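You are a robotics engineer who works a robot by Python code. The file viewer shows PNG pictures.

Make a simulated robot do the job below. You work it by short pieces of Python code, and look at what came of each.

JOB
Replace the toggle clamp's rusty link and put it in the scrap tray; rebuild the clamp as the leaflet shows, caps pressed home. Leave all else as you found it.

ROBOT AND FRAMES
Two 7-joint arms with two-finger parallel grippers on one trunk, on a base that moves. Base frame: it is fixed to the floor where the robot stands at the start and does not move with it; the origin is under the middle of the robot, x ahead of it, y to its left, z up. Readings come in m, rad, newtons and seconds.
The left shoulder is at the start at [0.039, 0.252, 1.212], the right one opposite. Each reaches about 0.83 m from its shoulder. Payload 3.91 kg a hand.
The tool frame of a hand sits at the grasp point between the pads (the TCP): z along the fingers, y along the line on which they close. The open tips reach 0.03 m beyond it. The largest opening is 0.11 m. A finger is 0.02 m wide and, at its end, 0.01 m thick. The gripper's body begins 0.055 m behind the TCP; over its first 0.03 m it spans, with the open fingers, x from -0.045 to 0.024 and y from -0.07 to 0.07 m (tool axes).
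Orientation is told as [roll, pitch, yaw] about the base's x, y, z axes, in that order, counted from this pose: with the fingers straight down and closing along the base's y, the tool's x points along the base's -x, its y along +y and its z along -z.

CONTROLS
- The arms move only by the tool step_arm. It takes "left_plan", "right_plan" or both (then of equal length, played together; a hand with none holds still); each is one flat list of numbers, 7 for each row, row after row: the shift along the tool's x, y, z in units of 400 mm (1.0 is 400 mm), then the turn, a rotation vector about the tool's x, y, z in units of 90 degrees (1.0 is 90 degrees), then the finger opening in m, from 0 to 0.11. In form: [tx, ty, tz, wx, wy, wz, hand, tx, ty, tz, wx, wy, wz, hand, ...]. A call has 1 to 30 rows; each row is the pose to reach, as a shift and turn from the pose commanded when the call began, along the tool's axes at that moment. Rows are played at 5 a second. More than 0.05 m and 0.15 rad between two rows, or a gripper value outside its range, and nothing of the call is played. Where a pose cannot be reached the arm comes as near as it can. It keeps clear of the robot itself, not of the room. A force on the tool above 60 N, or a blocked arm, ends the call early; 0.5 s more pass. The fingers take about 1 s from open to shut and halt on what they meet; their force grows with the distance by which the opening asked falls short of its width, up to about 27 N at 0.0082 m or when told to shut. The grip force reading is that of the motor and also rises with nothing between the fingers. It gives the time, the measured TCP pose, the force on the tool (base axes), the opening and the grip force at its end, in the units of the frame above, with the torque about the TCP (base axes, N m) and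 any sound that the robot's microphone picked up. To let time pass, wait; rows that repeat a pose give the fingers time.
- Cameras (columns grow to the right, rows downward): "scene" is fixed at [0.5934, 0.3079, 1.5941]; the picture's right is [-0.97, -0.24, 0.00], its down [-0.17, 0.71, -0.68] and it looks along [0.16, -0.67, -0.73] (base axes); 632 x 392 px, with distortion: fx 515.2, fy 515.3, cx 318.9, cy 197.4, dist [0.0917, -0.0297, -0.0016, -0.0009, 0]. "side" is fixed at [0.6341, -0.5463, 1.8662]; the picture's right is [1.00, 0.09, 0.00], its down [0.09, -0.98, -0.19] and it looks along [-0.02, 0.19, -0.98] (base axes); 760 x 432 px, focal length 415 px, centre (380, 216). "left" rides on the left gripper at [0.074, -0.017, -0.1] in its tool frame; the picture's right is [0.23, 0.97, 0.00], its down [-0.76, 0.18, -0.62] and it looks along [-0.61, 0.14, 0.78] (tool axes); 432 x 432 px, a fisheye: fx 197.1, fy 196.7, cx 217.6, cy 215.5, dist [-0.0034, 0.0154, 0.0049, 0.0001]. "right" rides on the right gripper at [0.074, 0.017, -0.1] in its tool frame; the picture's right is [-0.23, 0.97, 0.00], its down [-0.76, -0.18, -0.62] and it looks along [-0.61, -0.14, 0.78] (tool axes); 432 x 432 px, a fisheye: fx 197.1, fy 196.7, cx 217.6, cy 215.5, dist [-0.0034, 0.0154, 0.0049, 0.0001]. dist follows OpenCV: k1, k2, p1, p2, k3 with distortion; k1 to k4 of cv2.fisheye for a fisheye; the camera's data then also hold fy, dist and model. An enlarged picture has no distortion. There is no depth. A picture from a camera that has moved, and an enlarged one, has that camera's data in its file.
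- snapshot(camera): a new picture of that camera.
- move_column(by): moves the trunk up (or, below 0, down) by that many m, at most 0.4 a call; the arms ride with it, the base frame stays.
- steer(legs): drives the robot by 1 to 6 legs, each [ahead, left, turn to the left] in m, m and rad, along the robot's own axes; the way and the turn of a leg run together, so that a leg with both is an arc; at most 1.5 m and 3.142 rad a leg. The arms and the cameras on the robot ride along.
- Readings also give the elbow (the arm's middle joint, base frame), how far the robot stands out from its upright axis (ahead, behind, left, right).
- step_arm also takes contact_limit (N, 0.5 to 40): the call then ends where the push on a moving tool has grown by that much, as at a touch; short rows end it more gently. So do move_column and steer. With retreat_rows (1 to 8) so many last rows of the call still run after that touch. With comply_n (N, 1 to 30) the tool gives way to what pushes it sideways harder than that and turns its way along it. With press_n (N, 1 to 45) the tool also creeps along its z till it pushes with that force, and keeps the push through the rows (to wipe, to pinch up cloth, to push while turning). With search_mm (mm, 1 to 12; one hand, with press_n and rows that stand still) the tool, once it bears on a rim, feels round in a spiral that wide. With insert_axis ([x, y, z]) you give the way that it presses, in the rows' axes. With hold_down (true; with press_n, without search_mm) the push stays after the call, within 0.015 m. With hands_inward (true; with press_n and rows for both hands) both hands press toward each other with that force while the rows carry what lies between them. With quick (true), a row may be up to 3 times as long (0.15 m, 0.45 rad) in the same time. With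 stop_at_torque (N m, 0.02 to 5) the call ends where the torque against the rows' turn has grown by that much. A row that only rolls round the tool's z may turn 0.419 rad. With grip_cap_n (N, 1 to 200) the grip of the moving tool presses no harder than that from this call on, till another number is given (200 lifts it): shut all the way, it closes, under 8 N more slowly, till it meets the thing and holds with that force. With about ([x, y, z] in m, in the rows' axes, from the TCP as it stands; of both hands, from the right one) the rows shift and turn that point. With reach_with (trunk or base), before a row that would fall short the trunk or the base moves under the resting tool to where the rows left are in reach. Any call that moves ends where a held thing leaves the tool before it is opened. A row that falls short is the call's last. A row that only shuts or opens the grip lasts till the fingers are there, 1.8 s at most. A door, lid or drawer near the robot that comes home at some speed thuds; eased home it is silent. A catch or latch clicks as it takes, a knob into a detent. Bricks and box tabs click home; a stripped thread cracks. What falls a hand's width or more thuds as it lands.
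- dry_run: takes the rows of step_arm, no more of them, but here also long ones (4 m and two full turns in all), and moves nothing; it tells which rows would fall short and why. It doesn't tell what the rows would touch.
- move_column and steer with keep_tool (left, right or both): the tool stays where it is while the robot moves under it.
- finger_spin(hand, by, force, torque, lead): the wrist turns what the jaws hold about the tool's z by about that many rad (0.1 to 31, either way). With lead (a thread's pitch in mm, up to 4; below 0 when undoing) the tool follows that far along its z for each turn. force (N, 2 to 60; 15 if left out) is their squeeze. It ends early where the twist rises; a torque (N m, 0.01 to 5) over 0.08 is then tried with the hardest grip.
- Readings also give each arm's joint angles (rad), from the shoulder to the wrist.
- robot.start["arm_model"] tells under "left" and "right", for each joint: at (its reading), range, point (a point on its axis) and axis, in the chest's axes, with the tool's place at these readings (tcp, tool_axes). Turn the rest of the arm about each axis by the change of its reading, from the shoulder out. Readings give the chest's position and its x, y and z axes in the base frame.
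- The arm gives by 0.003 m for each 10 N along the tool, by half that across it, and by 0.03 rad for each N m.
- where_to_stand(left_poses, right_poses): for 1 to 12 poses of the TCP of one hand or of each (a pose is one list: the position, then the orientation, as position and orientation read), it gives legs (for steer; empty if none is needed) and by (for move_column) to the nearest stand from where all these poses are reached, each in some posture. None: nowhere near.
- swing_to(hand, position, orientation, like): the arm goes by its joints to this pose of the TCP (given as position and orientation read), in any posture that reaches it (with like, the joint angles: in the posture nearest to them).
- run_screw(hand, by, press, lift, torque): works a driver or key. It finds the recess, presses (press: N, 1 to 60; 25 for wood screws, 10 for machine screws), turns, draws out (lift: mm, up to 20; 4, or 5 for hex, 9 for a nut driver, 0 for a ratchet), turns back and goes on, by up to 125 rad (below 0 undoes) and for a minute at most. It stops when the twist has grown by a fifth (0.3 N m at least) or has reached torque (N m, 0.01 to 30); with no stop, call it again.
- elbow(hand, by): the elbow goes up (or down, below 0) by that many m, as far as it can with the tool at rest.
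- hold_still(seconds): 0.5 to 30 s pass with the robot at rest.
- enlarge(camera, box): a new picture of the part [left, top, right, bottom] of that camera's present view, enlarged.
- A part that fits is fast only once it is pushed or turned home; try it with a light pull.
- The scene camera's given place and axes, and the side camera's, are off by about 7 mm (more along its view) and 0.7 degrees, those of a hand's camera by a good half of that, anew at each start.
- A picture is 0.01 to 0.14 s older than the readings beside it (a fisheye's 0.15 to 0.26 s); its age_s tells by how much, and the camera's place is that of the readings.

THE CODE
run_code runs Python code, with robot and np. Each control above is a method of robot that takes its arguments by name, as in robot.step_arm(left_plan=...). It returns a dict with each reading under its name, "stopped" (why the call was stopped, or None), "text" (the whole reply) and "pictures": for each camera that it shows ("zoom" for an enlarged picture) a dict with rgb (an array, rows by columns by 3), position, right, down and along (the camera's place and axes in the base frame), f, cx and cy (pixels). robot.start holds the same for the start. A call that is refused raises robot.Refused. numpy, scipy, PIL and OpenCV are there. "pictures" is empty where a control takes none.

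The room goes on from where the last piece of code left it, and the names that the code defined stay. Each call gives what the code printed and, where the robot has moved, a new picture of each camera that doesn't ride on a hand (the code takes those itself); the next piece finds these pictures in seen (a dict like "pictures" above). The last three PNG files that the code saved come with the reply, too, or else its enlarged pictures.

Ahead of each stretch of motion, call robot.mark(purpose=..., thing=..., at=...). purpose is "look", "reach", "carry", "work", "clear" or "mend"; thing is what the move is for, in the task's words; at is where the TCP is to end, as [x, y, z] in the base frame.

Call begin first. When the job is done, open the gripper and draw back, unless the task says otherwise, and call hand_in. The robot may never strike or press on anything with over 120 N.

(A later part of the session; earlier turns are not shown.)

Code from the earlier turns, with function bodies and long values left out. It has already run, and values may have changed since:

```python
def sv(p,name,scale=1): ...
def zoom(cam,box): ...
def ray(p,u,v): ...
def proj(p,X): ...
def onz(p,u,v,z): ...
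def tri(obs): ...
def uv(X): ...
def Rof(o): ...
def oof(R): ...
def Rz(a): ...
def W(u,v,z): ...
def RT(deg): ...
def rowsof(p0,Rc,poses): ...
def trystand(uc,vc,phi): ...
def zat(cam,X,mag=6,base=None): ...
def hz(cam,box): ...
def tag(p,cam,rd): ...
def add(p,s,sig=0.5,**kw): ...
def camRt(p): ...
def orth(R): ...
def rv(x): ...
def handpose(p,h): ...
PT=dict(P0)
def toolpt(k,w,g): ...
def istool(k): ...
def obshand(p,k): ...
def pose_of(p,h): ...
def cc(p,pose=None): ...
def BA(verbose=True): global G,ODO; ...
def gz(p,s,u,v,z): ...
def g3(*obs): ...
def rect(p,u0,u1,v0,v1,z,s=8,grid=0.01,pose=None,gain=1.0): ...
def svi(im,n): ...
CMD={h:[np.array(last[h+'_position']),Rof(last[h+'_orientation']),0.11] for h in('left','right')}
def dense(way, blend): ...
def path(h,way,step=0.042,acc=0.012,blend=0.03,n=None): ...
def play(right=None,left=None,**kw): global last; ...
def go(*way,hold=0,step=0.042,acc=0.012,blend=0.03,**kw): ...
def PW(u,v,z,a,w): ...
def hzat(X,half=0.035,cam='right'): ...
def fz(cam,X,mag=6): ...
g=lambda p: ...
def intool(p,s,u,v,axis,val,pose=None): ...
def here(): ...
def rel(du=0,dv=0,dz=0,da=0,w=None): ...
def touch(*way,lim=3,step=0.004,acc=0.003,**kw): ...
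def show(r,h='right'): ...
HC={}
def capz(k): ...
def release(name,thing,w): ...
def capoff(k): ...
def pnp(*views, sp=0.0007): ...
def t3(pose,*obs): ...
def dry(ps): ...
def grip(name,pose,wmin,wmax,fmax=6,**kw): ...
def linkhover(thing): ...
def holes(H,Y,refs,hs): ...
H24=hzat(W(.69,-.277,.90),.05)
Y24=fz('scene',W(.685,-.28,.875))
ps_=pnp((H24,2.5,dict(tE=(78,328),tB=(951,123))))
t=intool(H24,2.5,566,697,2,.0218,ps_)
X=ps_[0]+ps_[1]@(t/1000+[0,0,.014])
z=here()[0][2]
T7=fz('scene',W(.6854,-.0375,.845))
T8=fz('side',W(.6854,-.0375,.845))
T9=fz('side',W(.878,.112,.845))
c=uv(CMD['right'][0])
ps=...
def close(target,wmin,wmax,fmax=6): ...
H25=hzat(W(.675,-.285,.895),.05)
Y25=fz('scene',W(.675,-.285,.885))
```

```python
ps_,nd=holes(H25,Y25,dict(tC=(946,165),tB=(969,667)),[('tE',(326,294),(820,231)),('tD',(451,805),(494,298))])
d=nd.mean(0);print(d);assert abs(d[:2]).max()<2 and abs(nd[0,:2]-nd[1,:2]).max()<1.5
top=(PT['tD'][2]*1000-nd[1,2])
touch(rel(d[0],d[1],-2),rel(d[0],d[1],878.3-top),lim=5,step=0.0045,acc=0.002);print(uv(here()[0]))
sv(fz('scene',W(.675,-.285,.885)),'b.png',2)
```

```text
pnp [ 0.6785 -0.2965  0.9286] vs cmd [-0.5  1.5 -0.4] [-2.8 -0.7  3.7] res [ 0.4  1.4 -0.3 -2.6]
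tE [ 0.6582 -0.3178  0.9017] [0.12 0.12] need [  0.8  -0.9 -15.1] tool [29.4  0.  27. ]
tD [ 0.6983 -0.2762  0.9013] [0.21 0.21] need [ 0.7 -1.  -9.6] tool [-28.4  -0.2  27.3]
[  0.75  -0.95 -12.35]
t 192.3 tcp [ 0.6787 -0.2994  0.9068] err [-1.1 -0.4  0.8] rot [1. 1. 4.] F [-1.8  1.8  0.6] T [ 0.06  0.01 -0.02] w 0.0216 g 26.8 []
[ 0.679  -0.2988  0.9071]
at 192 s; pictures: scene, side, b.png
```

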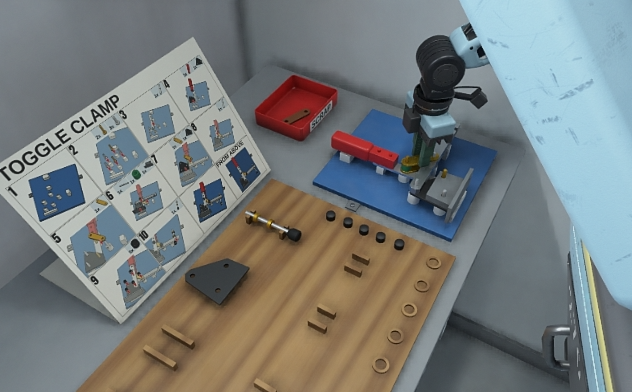

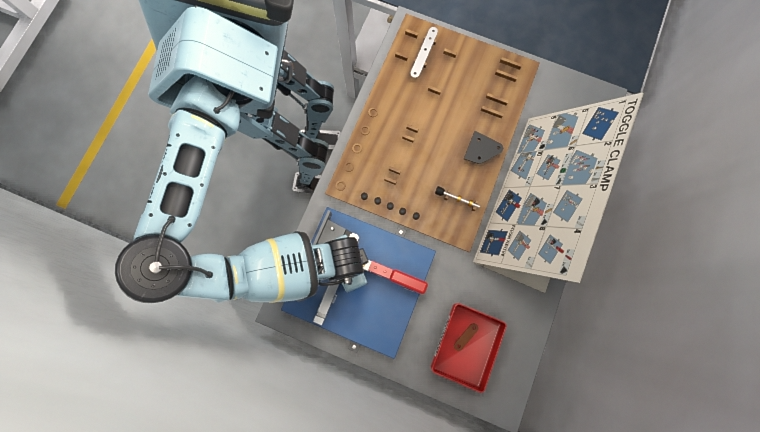

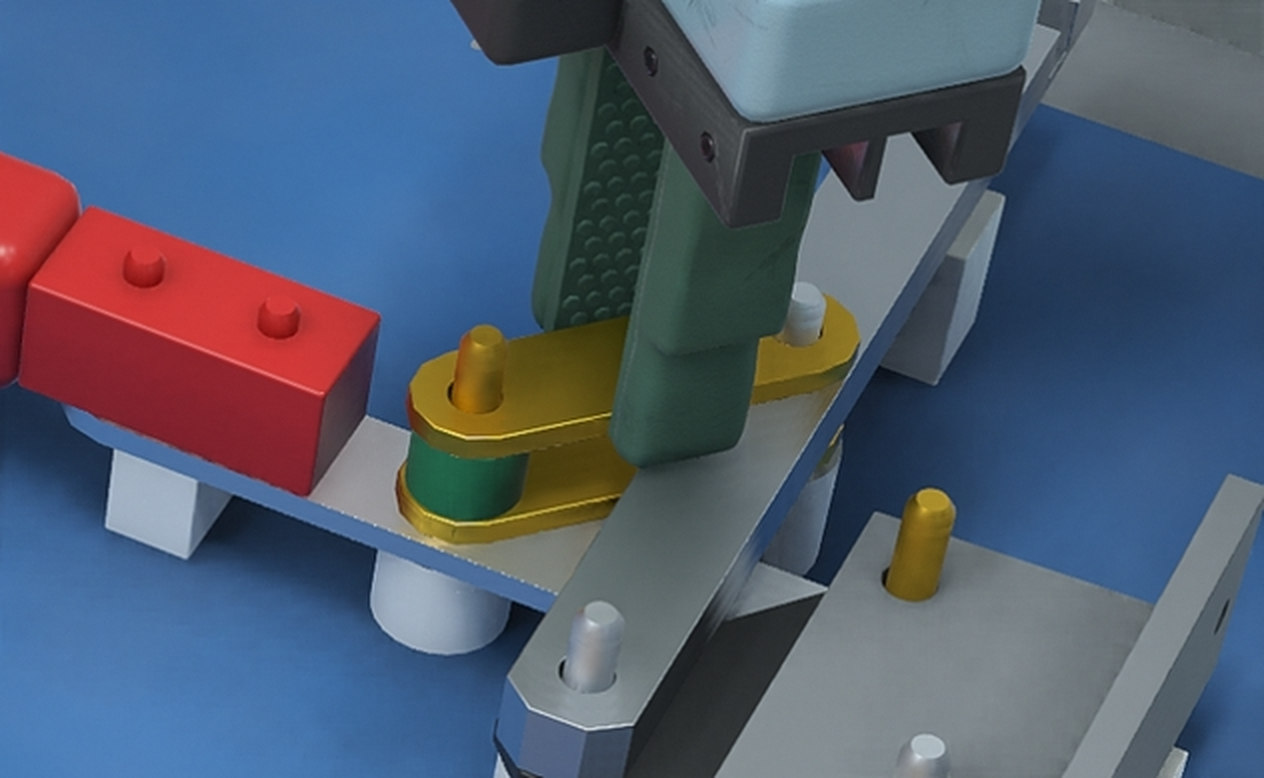

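```python
robot.mark(purpose='clear',thing='upper link',at=CMD['right'][0].tolist())
a=rel(-.5,.5,-.3);play(right=[a,(a[0],a[1],.034)])
c=uv(CMD['right'][0])
robot.mark(purpose='reach',thing='upper cheek plate',at=W(.8846,.1102,.872).tolist())
ps=path('right',[(W(c[0],c[1],.965),CMD['right'][1],.036),PW(.8846,.1102,.945,-1.55,.093),PW(.8846,.1102,.8728,-1.55,.093)],acc=0.008,blend=0.03);print(dry(ps))
play(right=ps+[ps[-1]])
H26=hzat(W(.878,.11,.848),.06);sv(H26,'a.png',2.5);print(uv(here()[0]))
```

```text
t 193.0 tcp [ 0.6792 -0.2994  0.9055] err [-0.  -0.9 -0.2] rot [1. 1. 4.] F [0.7 0.8 0.3] T [-0.   -0.02  0.03] w 0.0337 g 0.0 []
every row is in reach
t 197.2 tcp [0.8847 0.1123 0.8723] err [ 0.1  2.1 -0.5] rot [-1.  1.  2.] F [ 0.2 -0.2 -0.5] T [ 0.01  0.01 -0.01] w 0.0919 g 0.0 []
[0.8848 0.1125 0.8727]
at 197 s; pictures: scene, side, a.png
```

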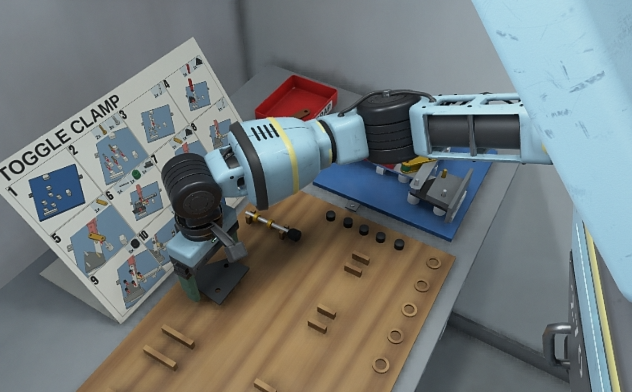

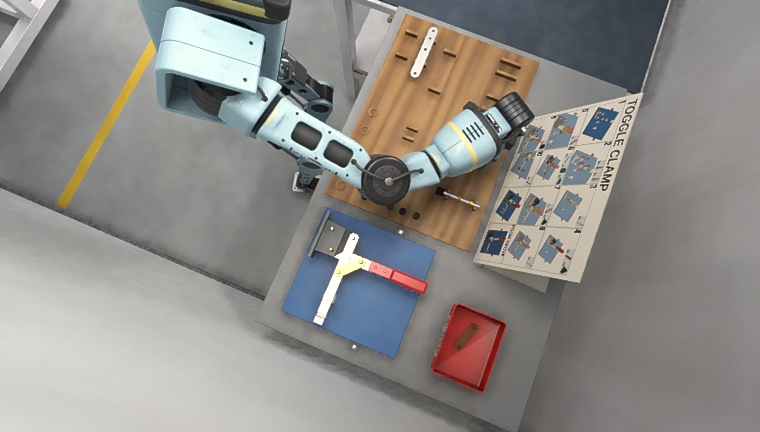

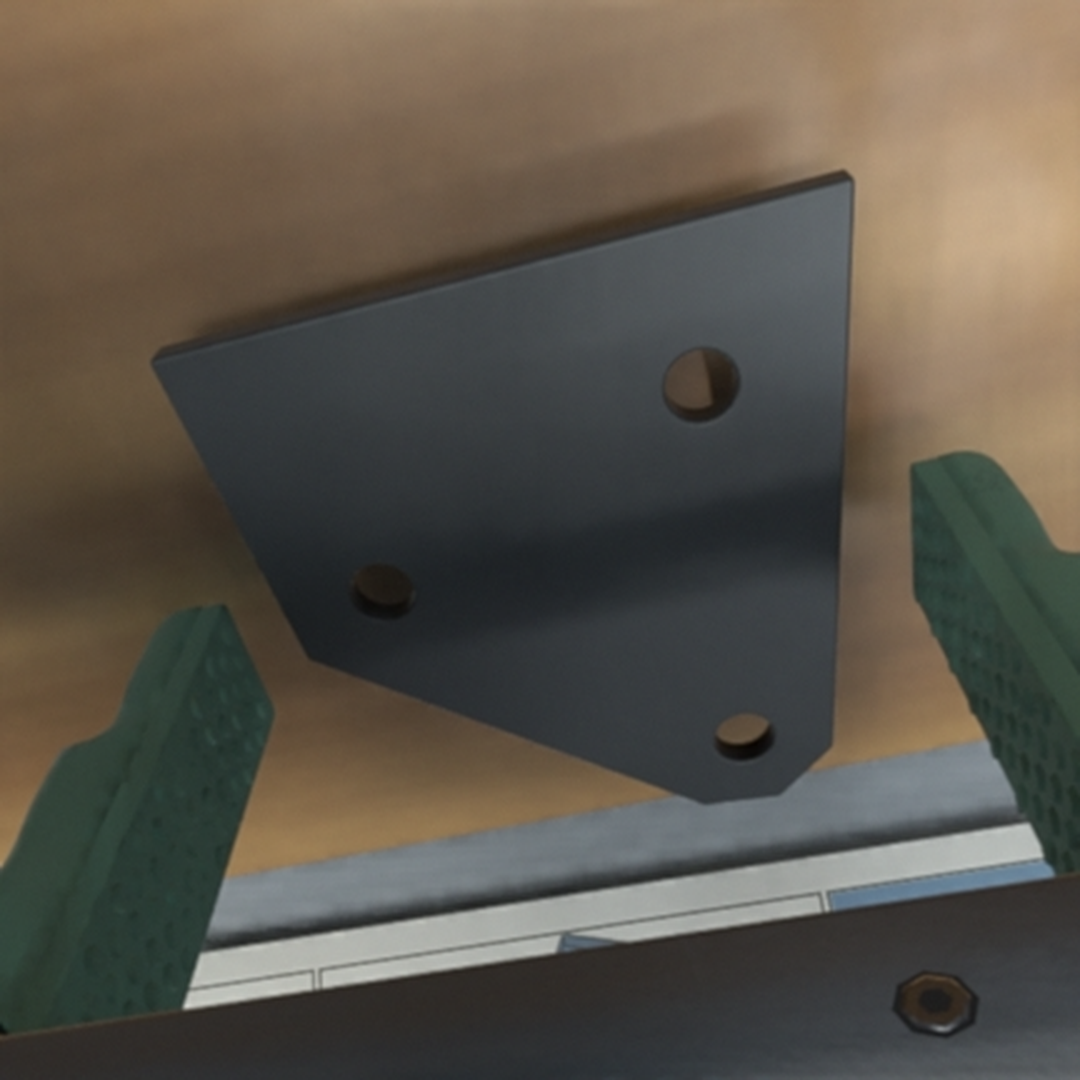

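```python
cur=np.array([intool(H26,2.5,a,b,2,.0278) for a,b in [(701,384),(744,737),(383,591)]]);ref=np.array([intool(HC['cheek'],2.5,a,b,2,.0272) for a,b in [(691,388),(735,762),(349,609)]])
print(cur,ref,sep='\n');d=(cur-ref).mean(0);d[2]=0;dw=uv(CMD['right'][1]@d);print(dw)
assert abs(dw).max()<3
a=rel(dw[0]*.7,dw[1]*.6,0);r=play(right=[a,(a[0],a[1],0)]);assert .075<r['right_width']<.079
c=uv(CMD['right'][0])
robot.mark(purpose='carry',thing='upper cheek plate',at=W(.63,-.2532,.9064).tolist())
go(PW(c[0],c[1],.94,-1.55,0),PW(.630,-.2532,.965,-1.7,0),PW(.630,-.2532,.929,-1.7,0),acc=0.007,blend=0.03,hold=2)
H27=hzat(W(.625,-.253,.90),.06);sv(H27,'a.png',2.5);Y27=fz('scene',W(.635,-.26,.885));sv(Y27,'b.png',2)
```

```text
[[ 27.2  21.8  27.8]
 [-26.8  20.8  27.8]
 [  8.7 -23.7  27.8]]
[[ 26.6  22.6  27.2]
 [-28.1  21.7  27.2]
 [  7.7 -23.8  27.2]]
[-0.9807 -0.507   0.    ]
t 198.3 tcp [0.8841 0.1104 0.8726] err [ 0.2  0.5 -0.2] rot [-1.  1.  2.] F [-0.2 -0.4 -0.3] T [0.01 0.01 0.  ] w 0.0774 g 26.7 []
t 202.6 tcp [ 0.6301 -0.2528  0.9289] err [ 0.1  0.4 -0.1] rot [-1.  1. -3.] F [ 0.   0.2 -1.8] T [ 0.02 -0.   -0.01] w 0.0774 g 27.0 []
at 203 s; pictures: scene, side, a.png, b.png
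```

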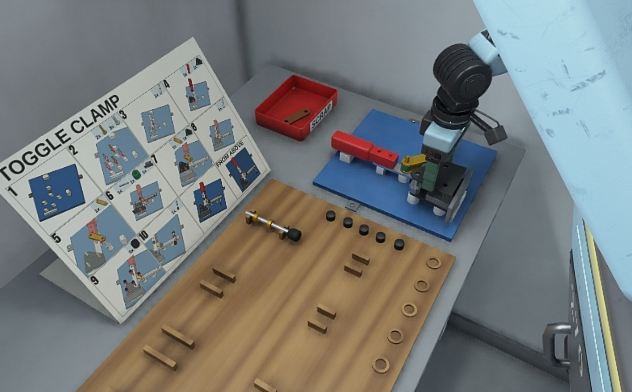

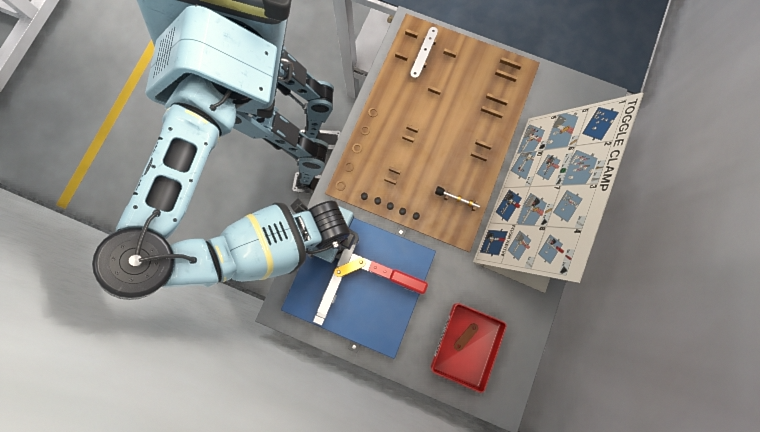

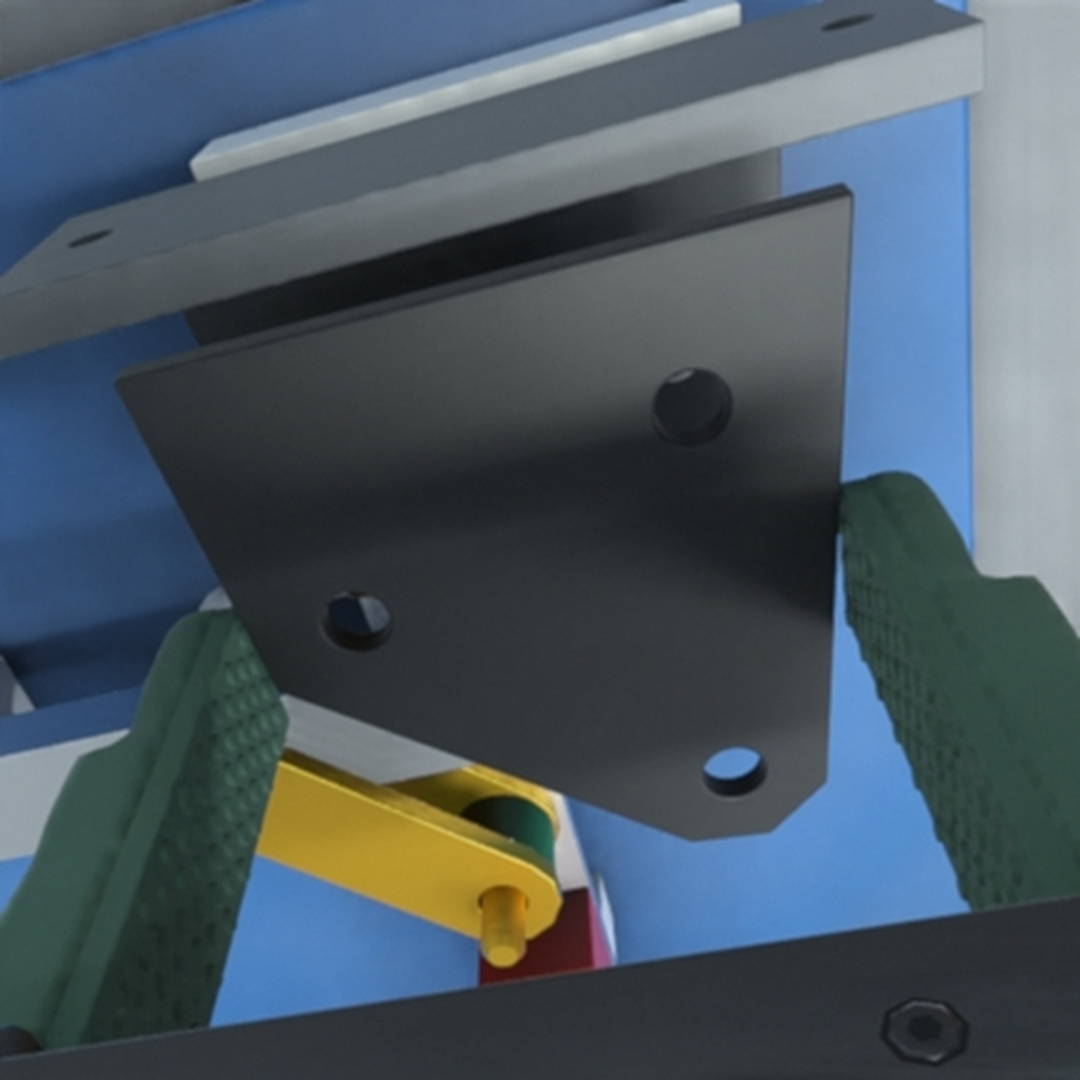

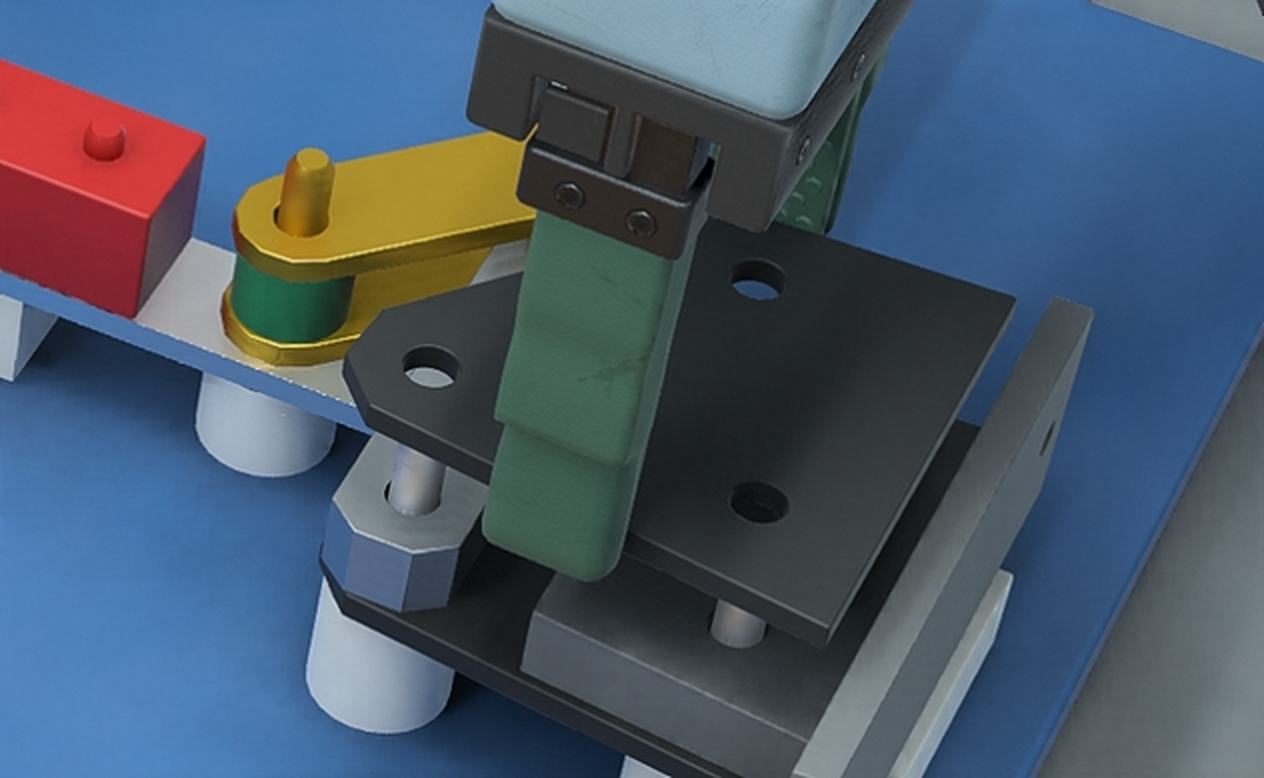

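```python
ps_,nd=holes(H27,Y27,dict(tD=(503,957),f1=(983,22),f3=(983,89)),[('tA',(692,406),(760,502)),('tB',(735,772),(431,366)),('tC',(357,621),(758,279))])
```

```text
pnp [ 0.6295 -0.2524  0.929 ] vs cmd [-0.5  0.8  0. ] [-1.2  1.8 -3.4] res [-0.7 -1.  -0.6  0.9  1.3 -0.6]
tA [ 0.6055 -0.229   0.9014] [0.27 0.27] need [ -1.2  -0.8 -14.8] tool [24.8 22.6 27.6]
tB [ 0.6607 -0.2318  0.9012] [0.23 0.23] need [ -1.6  -0.6 -14.7] tool [-30.5  21.6  27.8]
tC [ 0.6232 -0.2764  0.9009] [0.31 0.31] need [-1.2 -0.6 -9.2] tool [  5.5 -24.2  28.2]
at 203 s; pictures: none, as the robot has not moved
```

```python
touch(rel(-1.35,-.5,-1.5),rel(-1.35,-.5,-23),lim=5,step=0.004,acc=0.002);print(uv(here()[0]))
Y28=fz('scene',W(.635,-.26,.885));sv(Y28,'b.png',2)
T10=fz('side',W(.6376,.316,.845));svi(rect(T10,.61,.665,.225,.41,.8445,5),'a.png')
```

```text
t 204.6 tcp [ 0.6275 -0.2523  0.9063] err [-1.2  1.4  0.3] rot [-1.  1. -1.] F [ 0.3 -0.   0.4] T [ 0.01  0.02 -0.04] w 0.0774 g 26.8 []
[ 0.6286 -0.2528  0.9074]
at 205 s; pictures: scene, side, b.png, a.png
```

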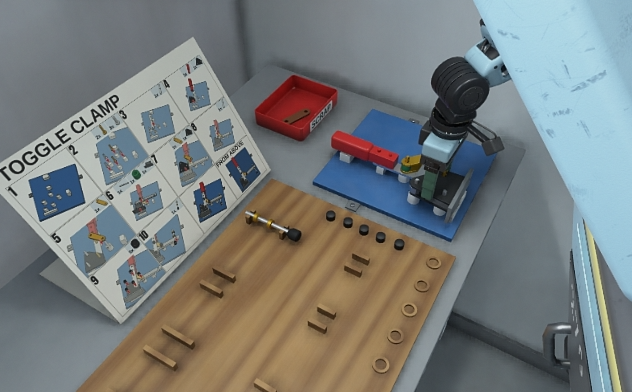

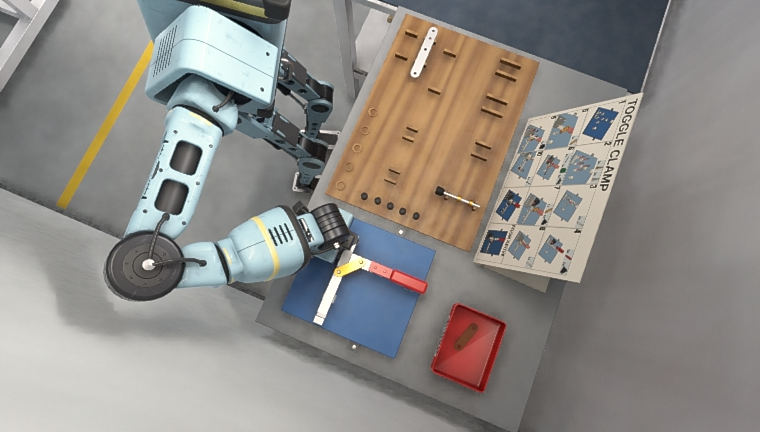

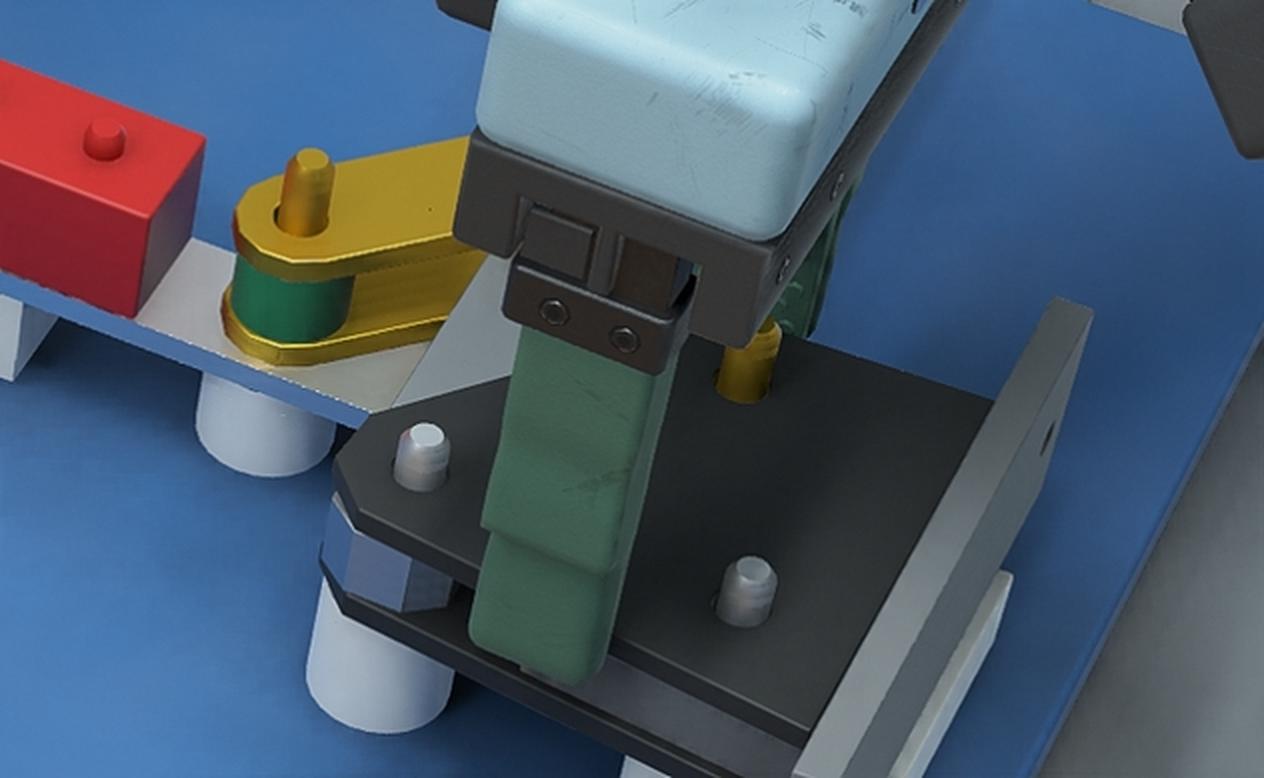

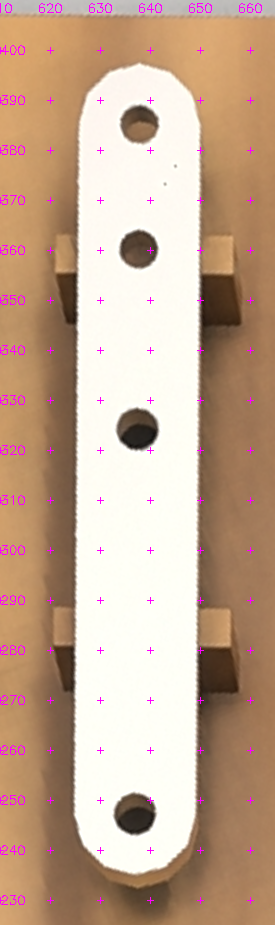

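```python
release('cheek_in','upper cheek plate',.091)
c=uv(CMD['right'][0])
robot.mark(purpose='reach',thing='upper handle strap',at=W(.6376,.335,.8724).tolist())
ps=path('right',[PW(c[0],c[1],.962,-1.7,.091),PW(.70,.05,.96,50,.06),PW(.6376,.335,.94,89.65,.038),PW(.6376,.335,.8726,89.65,.038)],acc=0.008,blend=0.03);print(dry(ps))
play(right=ps)
T11=fz('side',W(.685,-.275,.88),5.5);svi(rect(T11,.575,.78,-.34,-.195,.8866,6),'c.png')
close(W(.6376,.335,.8724),.022,.025)
c=uv(CMD['right'][0])
robot.mark(purpose='carry',thing='upper handle strap',at=W(.7095,-.2773,.912).tolist())
ps=path('right',[PW(c[0],c[1],.935,89.65,0),PW(.70,.05,.96,50,0),PW(.7095,-.2773,.962,-.2,0),PW(.7095,-.2773,.929,-.2,0)],acc=0.007,blend=0.035);print(dry(ps))
play(right=ps+[ps[-1]]*2)
H29=hzat(W(.68,-.277,.905),.066);sv(H29,'a.png',2.5);Y29=fz('scene',W(.69,-.275,.895));sv(Y29,'b.png',2)
```

```text
t 205.2 tcp [ 0.6286 -0.2525  0.9071] err [-0.   1.2  1.1] rot [-1.  1. -1.] F [ 0.  -0.7 -0.9] T [-0.02 -0.01 -0.01] w 0.0913 g 0.0 []
every row is in reach
t 209.9 tcp [0.6355 0.3341 0.8739] err [-2.1 -0.9  1.3] rot [-4.  4.  1.] F [0.4 0.1 0.1] T [0.   0.   0.02] w 0.0383 g 0.0 []
t 210.6 tcp [0.6382 0.3345 0.8726] err [-1.1 -1.1  0.7] rot [-4.  4.  1.] F [-0.2  0.2 -0.2] T [-0.03  0.02 -0.01] w 0.0239 g 26.9 []
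corr [ 1.68  0.63 -0.7 ] grip at [0.6383 0.3351 0.8735]
every row is in reach
t 215.7 tcp [ 0.7112 -0.2772  0.928 ] err [ 1.7  0.1 -1. ] rot [ 4. -1.  1.] F [-0.4 -0.7 -2. ] T [0.   0.   0.02] w 0.0239 g 27.5 []
at 216 s; pictures: scene, side, c.png, a.png, b.png
```

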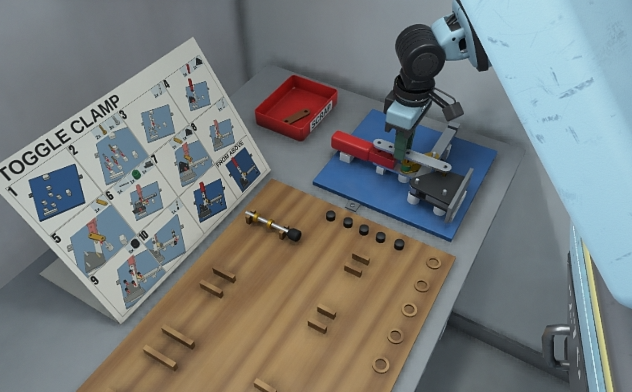

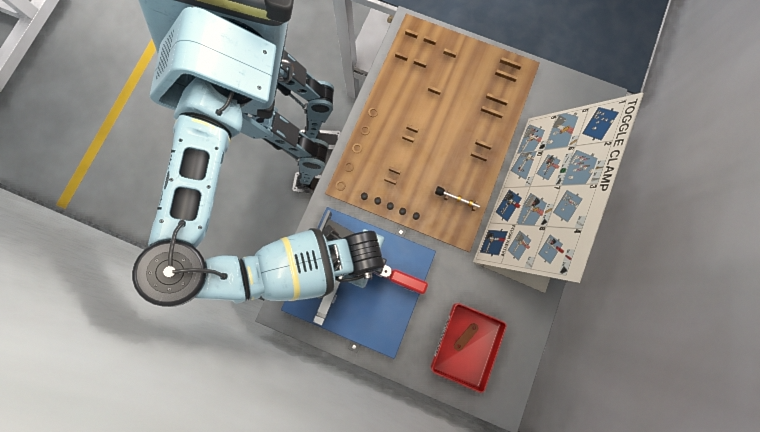

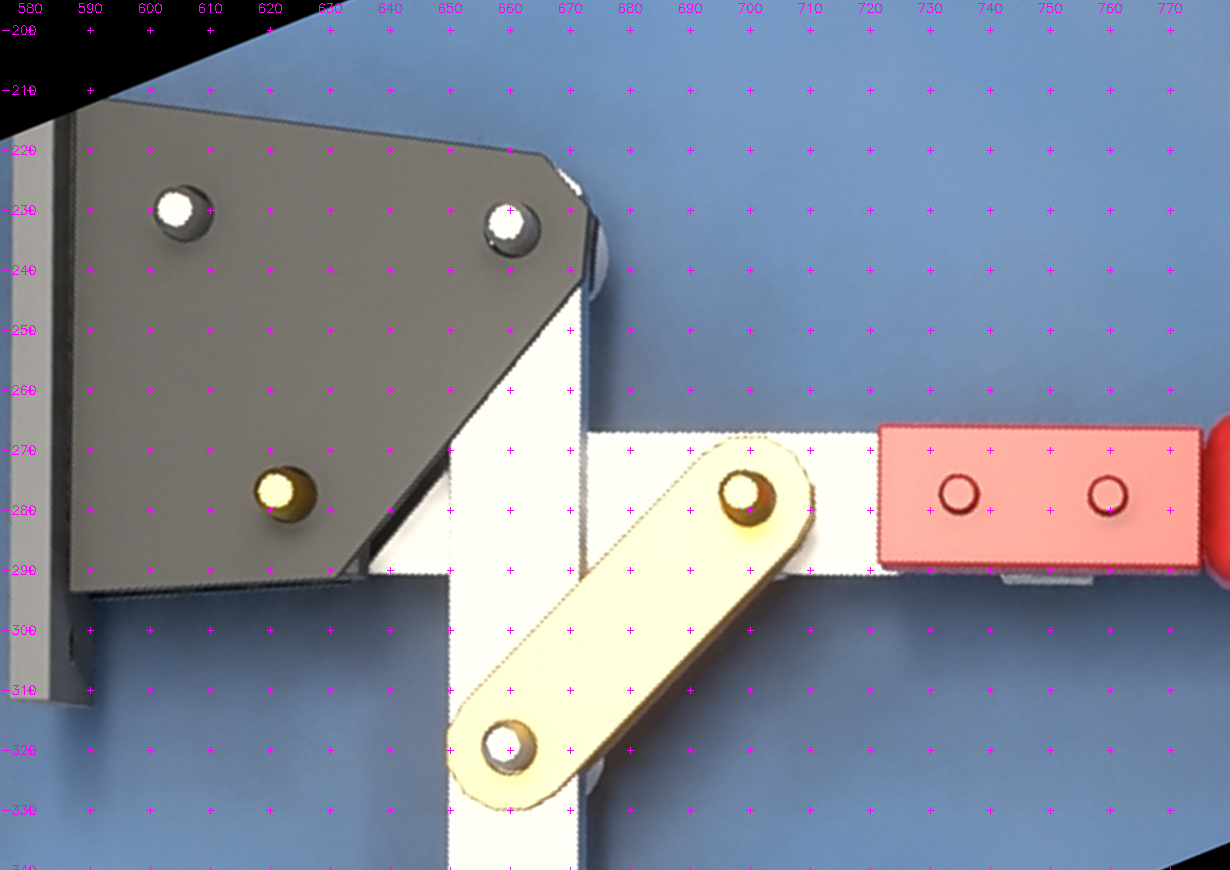

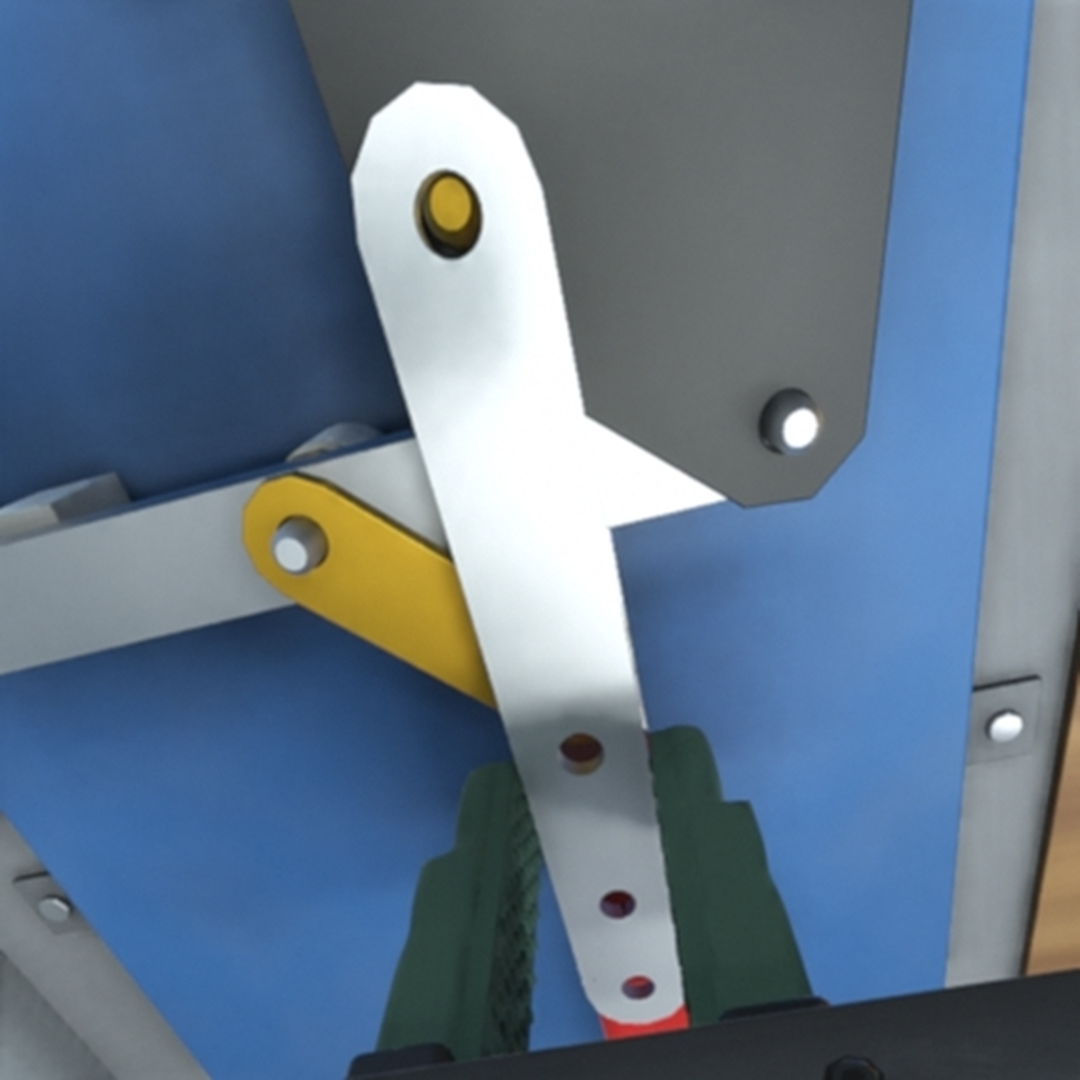

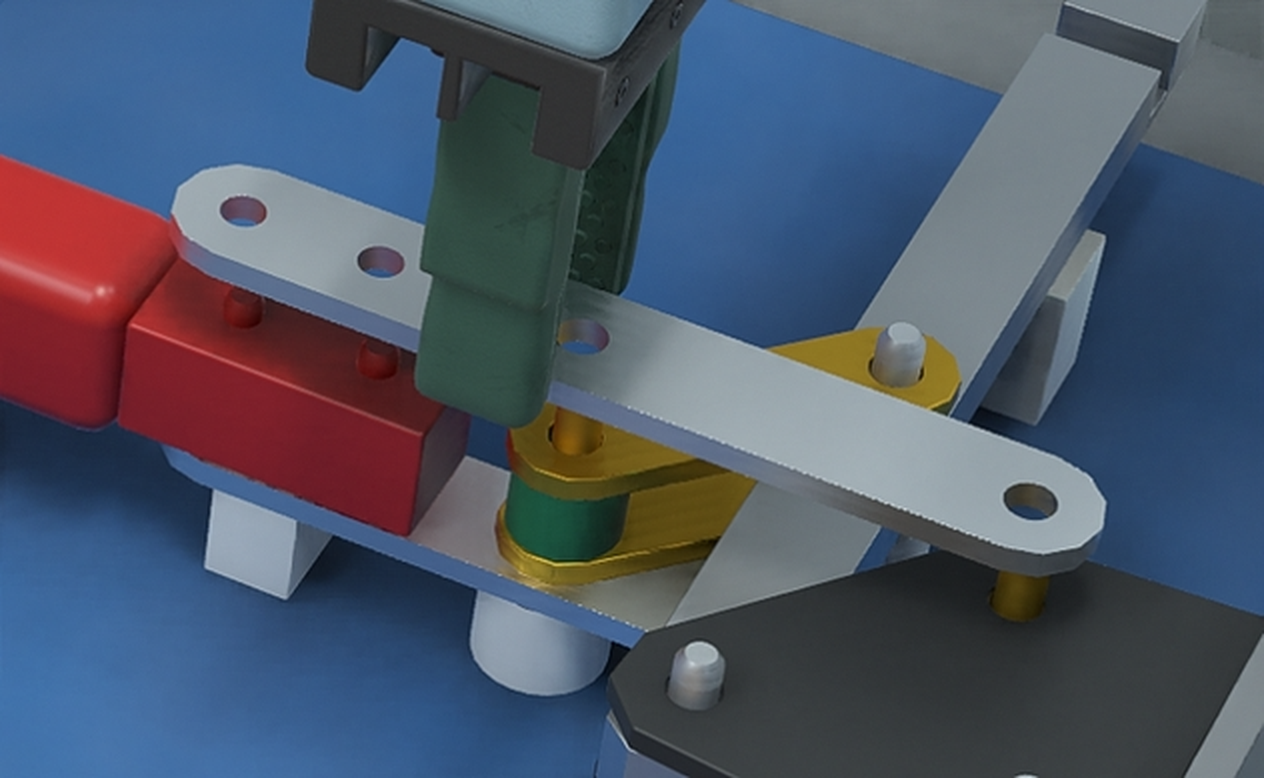

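```python
for k,(a,b) in dict(tA=(174,209),tB=(506,221),tC=(275,491),tD=(740,491),tE=(503,744),p1=(959,494),p2=(1108,495)).items():
    q=proj(cc(T11),W(.575+a/6000,-.195-b/6000,.8866));X=onz(cc(T11),*q,PT[k][2]);print(k,uv(X),(uv(X-PT[k])*1000).round(1));PT[k]=X
ps_,nd=holes(H29,Y29,dict(tC=(450,204),tB=(799,427),tE=(290,554),bolt=(1005,726)),[('tC',(448,215),(1030,501)),('tD',(581,753),(583,336)),('p1',(618,904),(380,261)),('p2',(638,987),(243,210))])
```

```text
tA [ 0.604  -0.2298  0.8866] [-0.3 -0.  -0. ]
tB [ 0.6593 -0.2318  0.8864] [0.3 0.6 0. ]
tC [ 0.6216 -0.2772  0.8917] [-0.4 -0.1  0. ]
tD [ 0.6987 -0.2772  0.8917] [-0.3  0.   0. ]
tE [ 0.6588 -0.319   0.8866] [-0.2 -0.3  0. ]
p1 [ 0.7347 -0.2771  0.8836] [-0.3  0.4  0. ]
p2 [ 0.7596 -0.2773  0.8836] [-0.2  0.3  0. ]
pnp [ 0.7104 -0.277   0.9288] vs cmd [ 0.9  0.3 -0.2] [ 3.2 -1.   0.4] res [-0.6 -0.4  0.5  0.2  0.3 -0.2 -0.3  0.8]
tC [ 0.6235 -0.2767  0.8999] [0.32 0.32] need [-1.9 -0.4 -8.2] tool [87.  -0.1 28.8]
tD [ 0.7005 -0.2769  0.9003] [0.03 0.03] need [-1.8 -0.2 -8.6] tool [ 9.9 -0.  28.5]
p1 [ 0.7367 -0.277   0.9006] [0.11 0.11] need [ -2.   -0.2 -17. ] tool [-26.3   0.   28.2]
p2 [ 0.7617 -0.2771  0.9008] [0.12 0.12] need [ -2.   -0.2 -17.2] tool [-51.2  -0.   28. ]
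at 216 s; pictures: none, as the robot has not moved
```

```python
touch(rel(-1.6,-.2,-1),rel(-1.6,-.2,-16.9),lim=5,step=0.004,acc=0.002);print(uv(here()[0]))
Y30=fz('scene',W(.69,-.275,.885));sv(Y30,'b.png',2);sv(hzat(W(.68,-.277,.885),.066),'a.png',2)
T12=fz('side',W(.71,-.115,.835),5);T13=fz('scene',W(.71,-.115,.835),5);svi(np.vstack([rect(T12,.62,.80,-.135,-.095,.8355,7),rect(T13,.62,.80,-.135,-.09,.8355,7,gain=1.5)]),'c.png')
```

```text
t 217.4 tcp [ 0.7076 -0.2785  0.913 ] err [-0.3 -1.   0.9] rot [ 4. -1.  1.] F [ 1.   0.8 -0.3] T [ 0.01 -0.01  0.02] w 0.0239 g 27.3 []
[ 0.7079 -0.2786  0.9133]
at 217 s; pictures: scene, side, b.png, a.png, c.png
```

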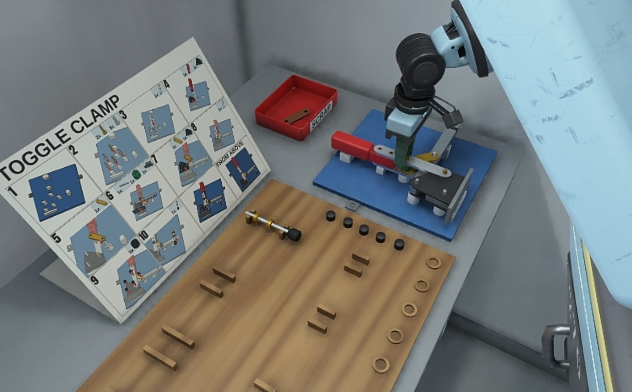

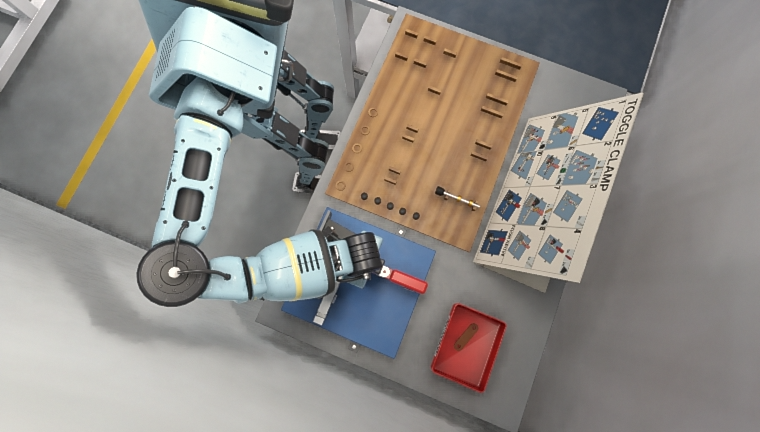

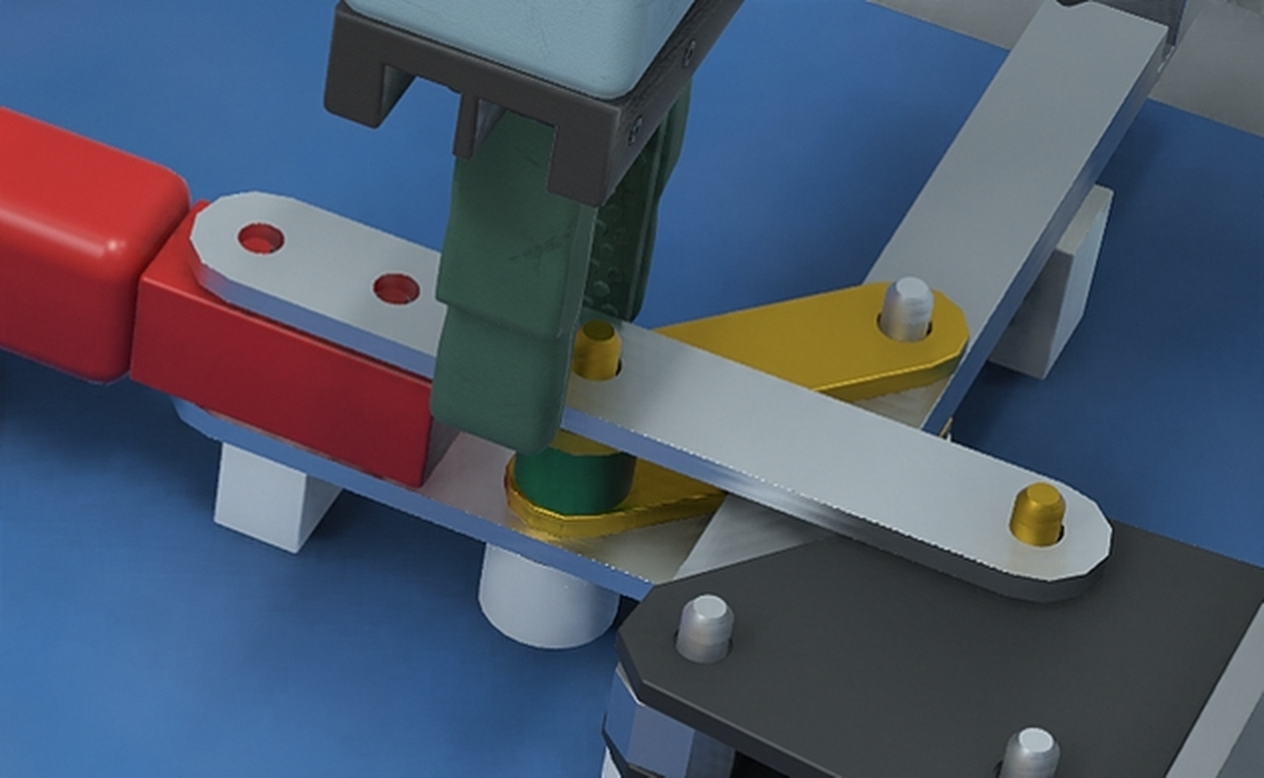

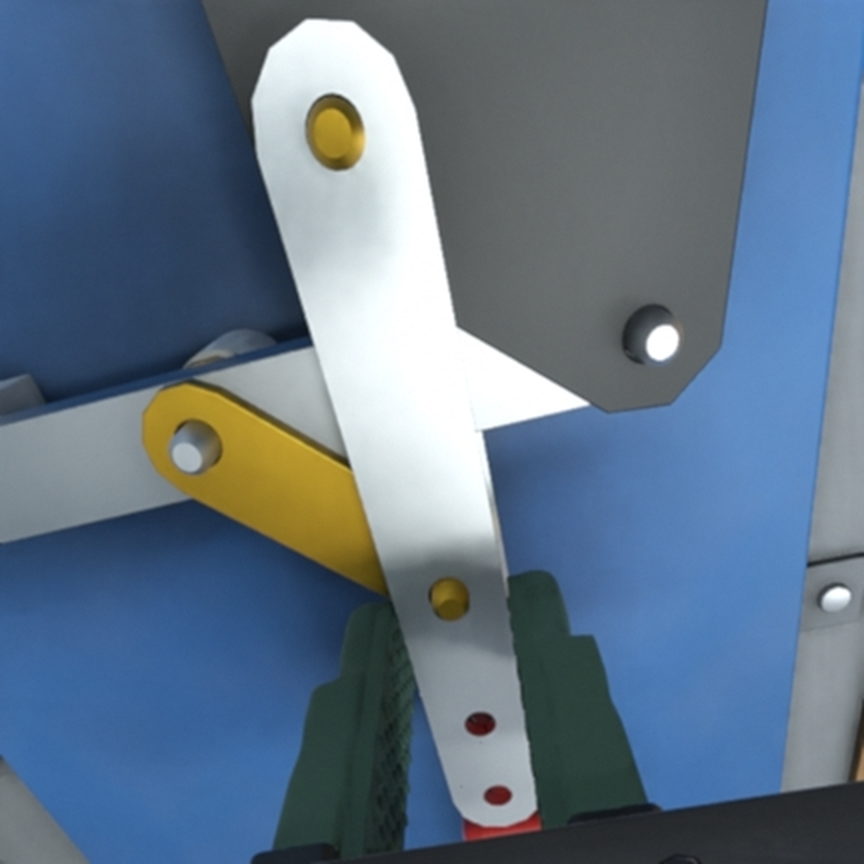

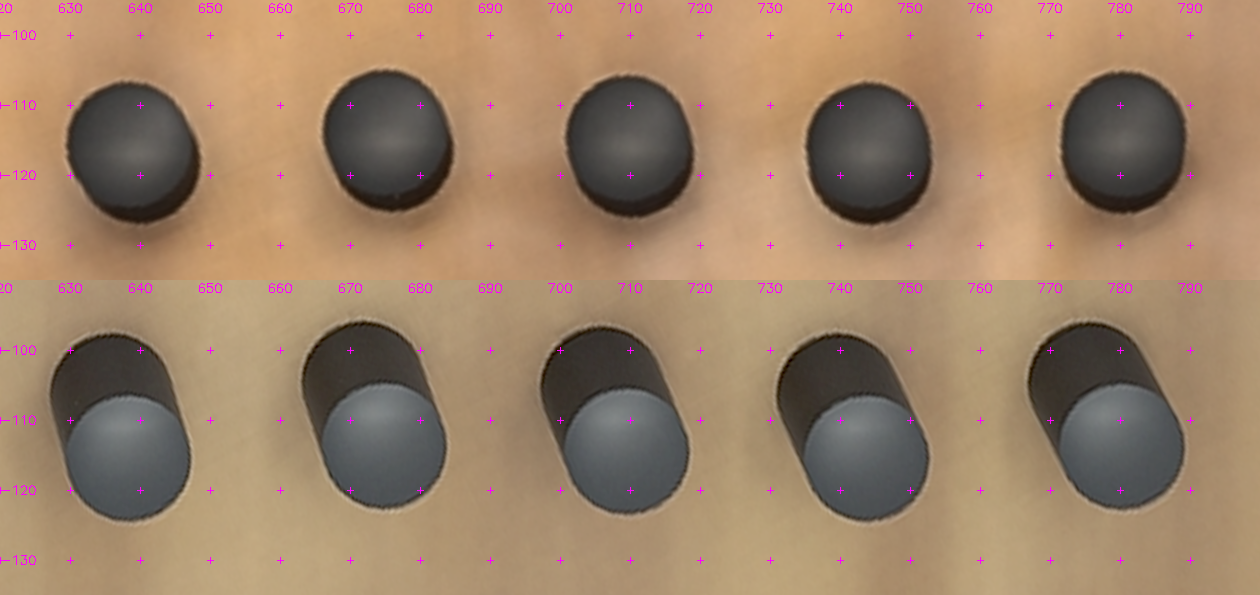

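```python
r=play(right=[rel(.8,.5,-1.4)]);assert r['right_force'][2]<8
release('strap_in','upper handle strap',.034)
CAP={'A':(.6385,-.1155),'B':(.675,-.1138),'E':(.7097,-.1146),'C':(.744,-.1155),'D':(.7804,-.1139)}
def capget(k):
    c=uv(CMD['right'][0]);s=CAP[k];w=.03
    robot.mark(purpose='reach',thing='cap',at=W(s[0],s[1],.858).tolist())
    go(PW(c[0],c[1],.965,0,CMD['right'][2]),PW(s[0],s[1],.945,0,w),PW(s[0],s[1],.858,0,w),acc=0.008,blend=0.03)
def capbring(k):
    s=CAP[k];close(W(s[0],s[1],.858),.0155,.0185);e=uv(PT['t'+k])
    robot.mark(purpose='carry',thing='cap',at=W(e[0],e[1],e[2]+.027).tolist())
    go(PW(s[0],s[1],.945,0,0),PW(e[0],e[1],.968,0,0),PW(e[0],e[1],e[2]+.0385,0,0),acc=0.008,blend=0.03,hold=2)
capget('D')
Y31=fz('scene',W(.69,-.275,.885));sv(Y31,'b.png',2)
```

```text
t 217.9 tcp [ 0.7087 -0.2782  0.9107] err [ 0.  -1.2 -0. ] rot [3. 4. 0.] F [ 0.3  0.3 -0.3] T [0.03 0.07 0.04] w 0.0239 g 27.1 []
t 218.5 tcp [ 0.7087 -0.2783  0.9114] err [ 0.  -1.3  0.7] rot [3. 4. 0.] F [-0.5 -0.4 -0.1] T [ 0.01 -0.01  0.02] w 0.0339 g 0.0 []
t 221.5 tcp [ 0.7822 -0.1128  0.8588] err [1.8 1.1 0.8] rot [ 3.  4. -1.] F [ 0.3 -0.  -0.7] T [-0.02 -0.02 -0.03] w 0.0307 g 0.1 []
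at 222 s; pictures: scene, side, b.png
```

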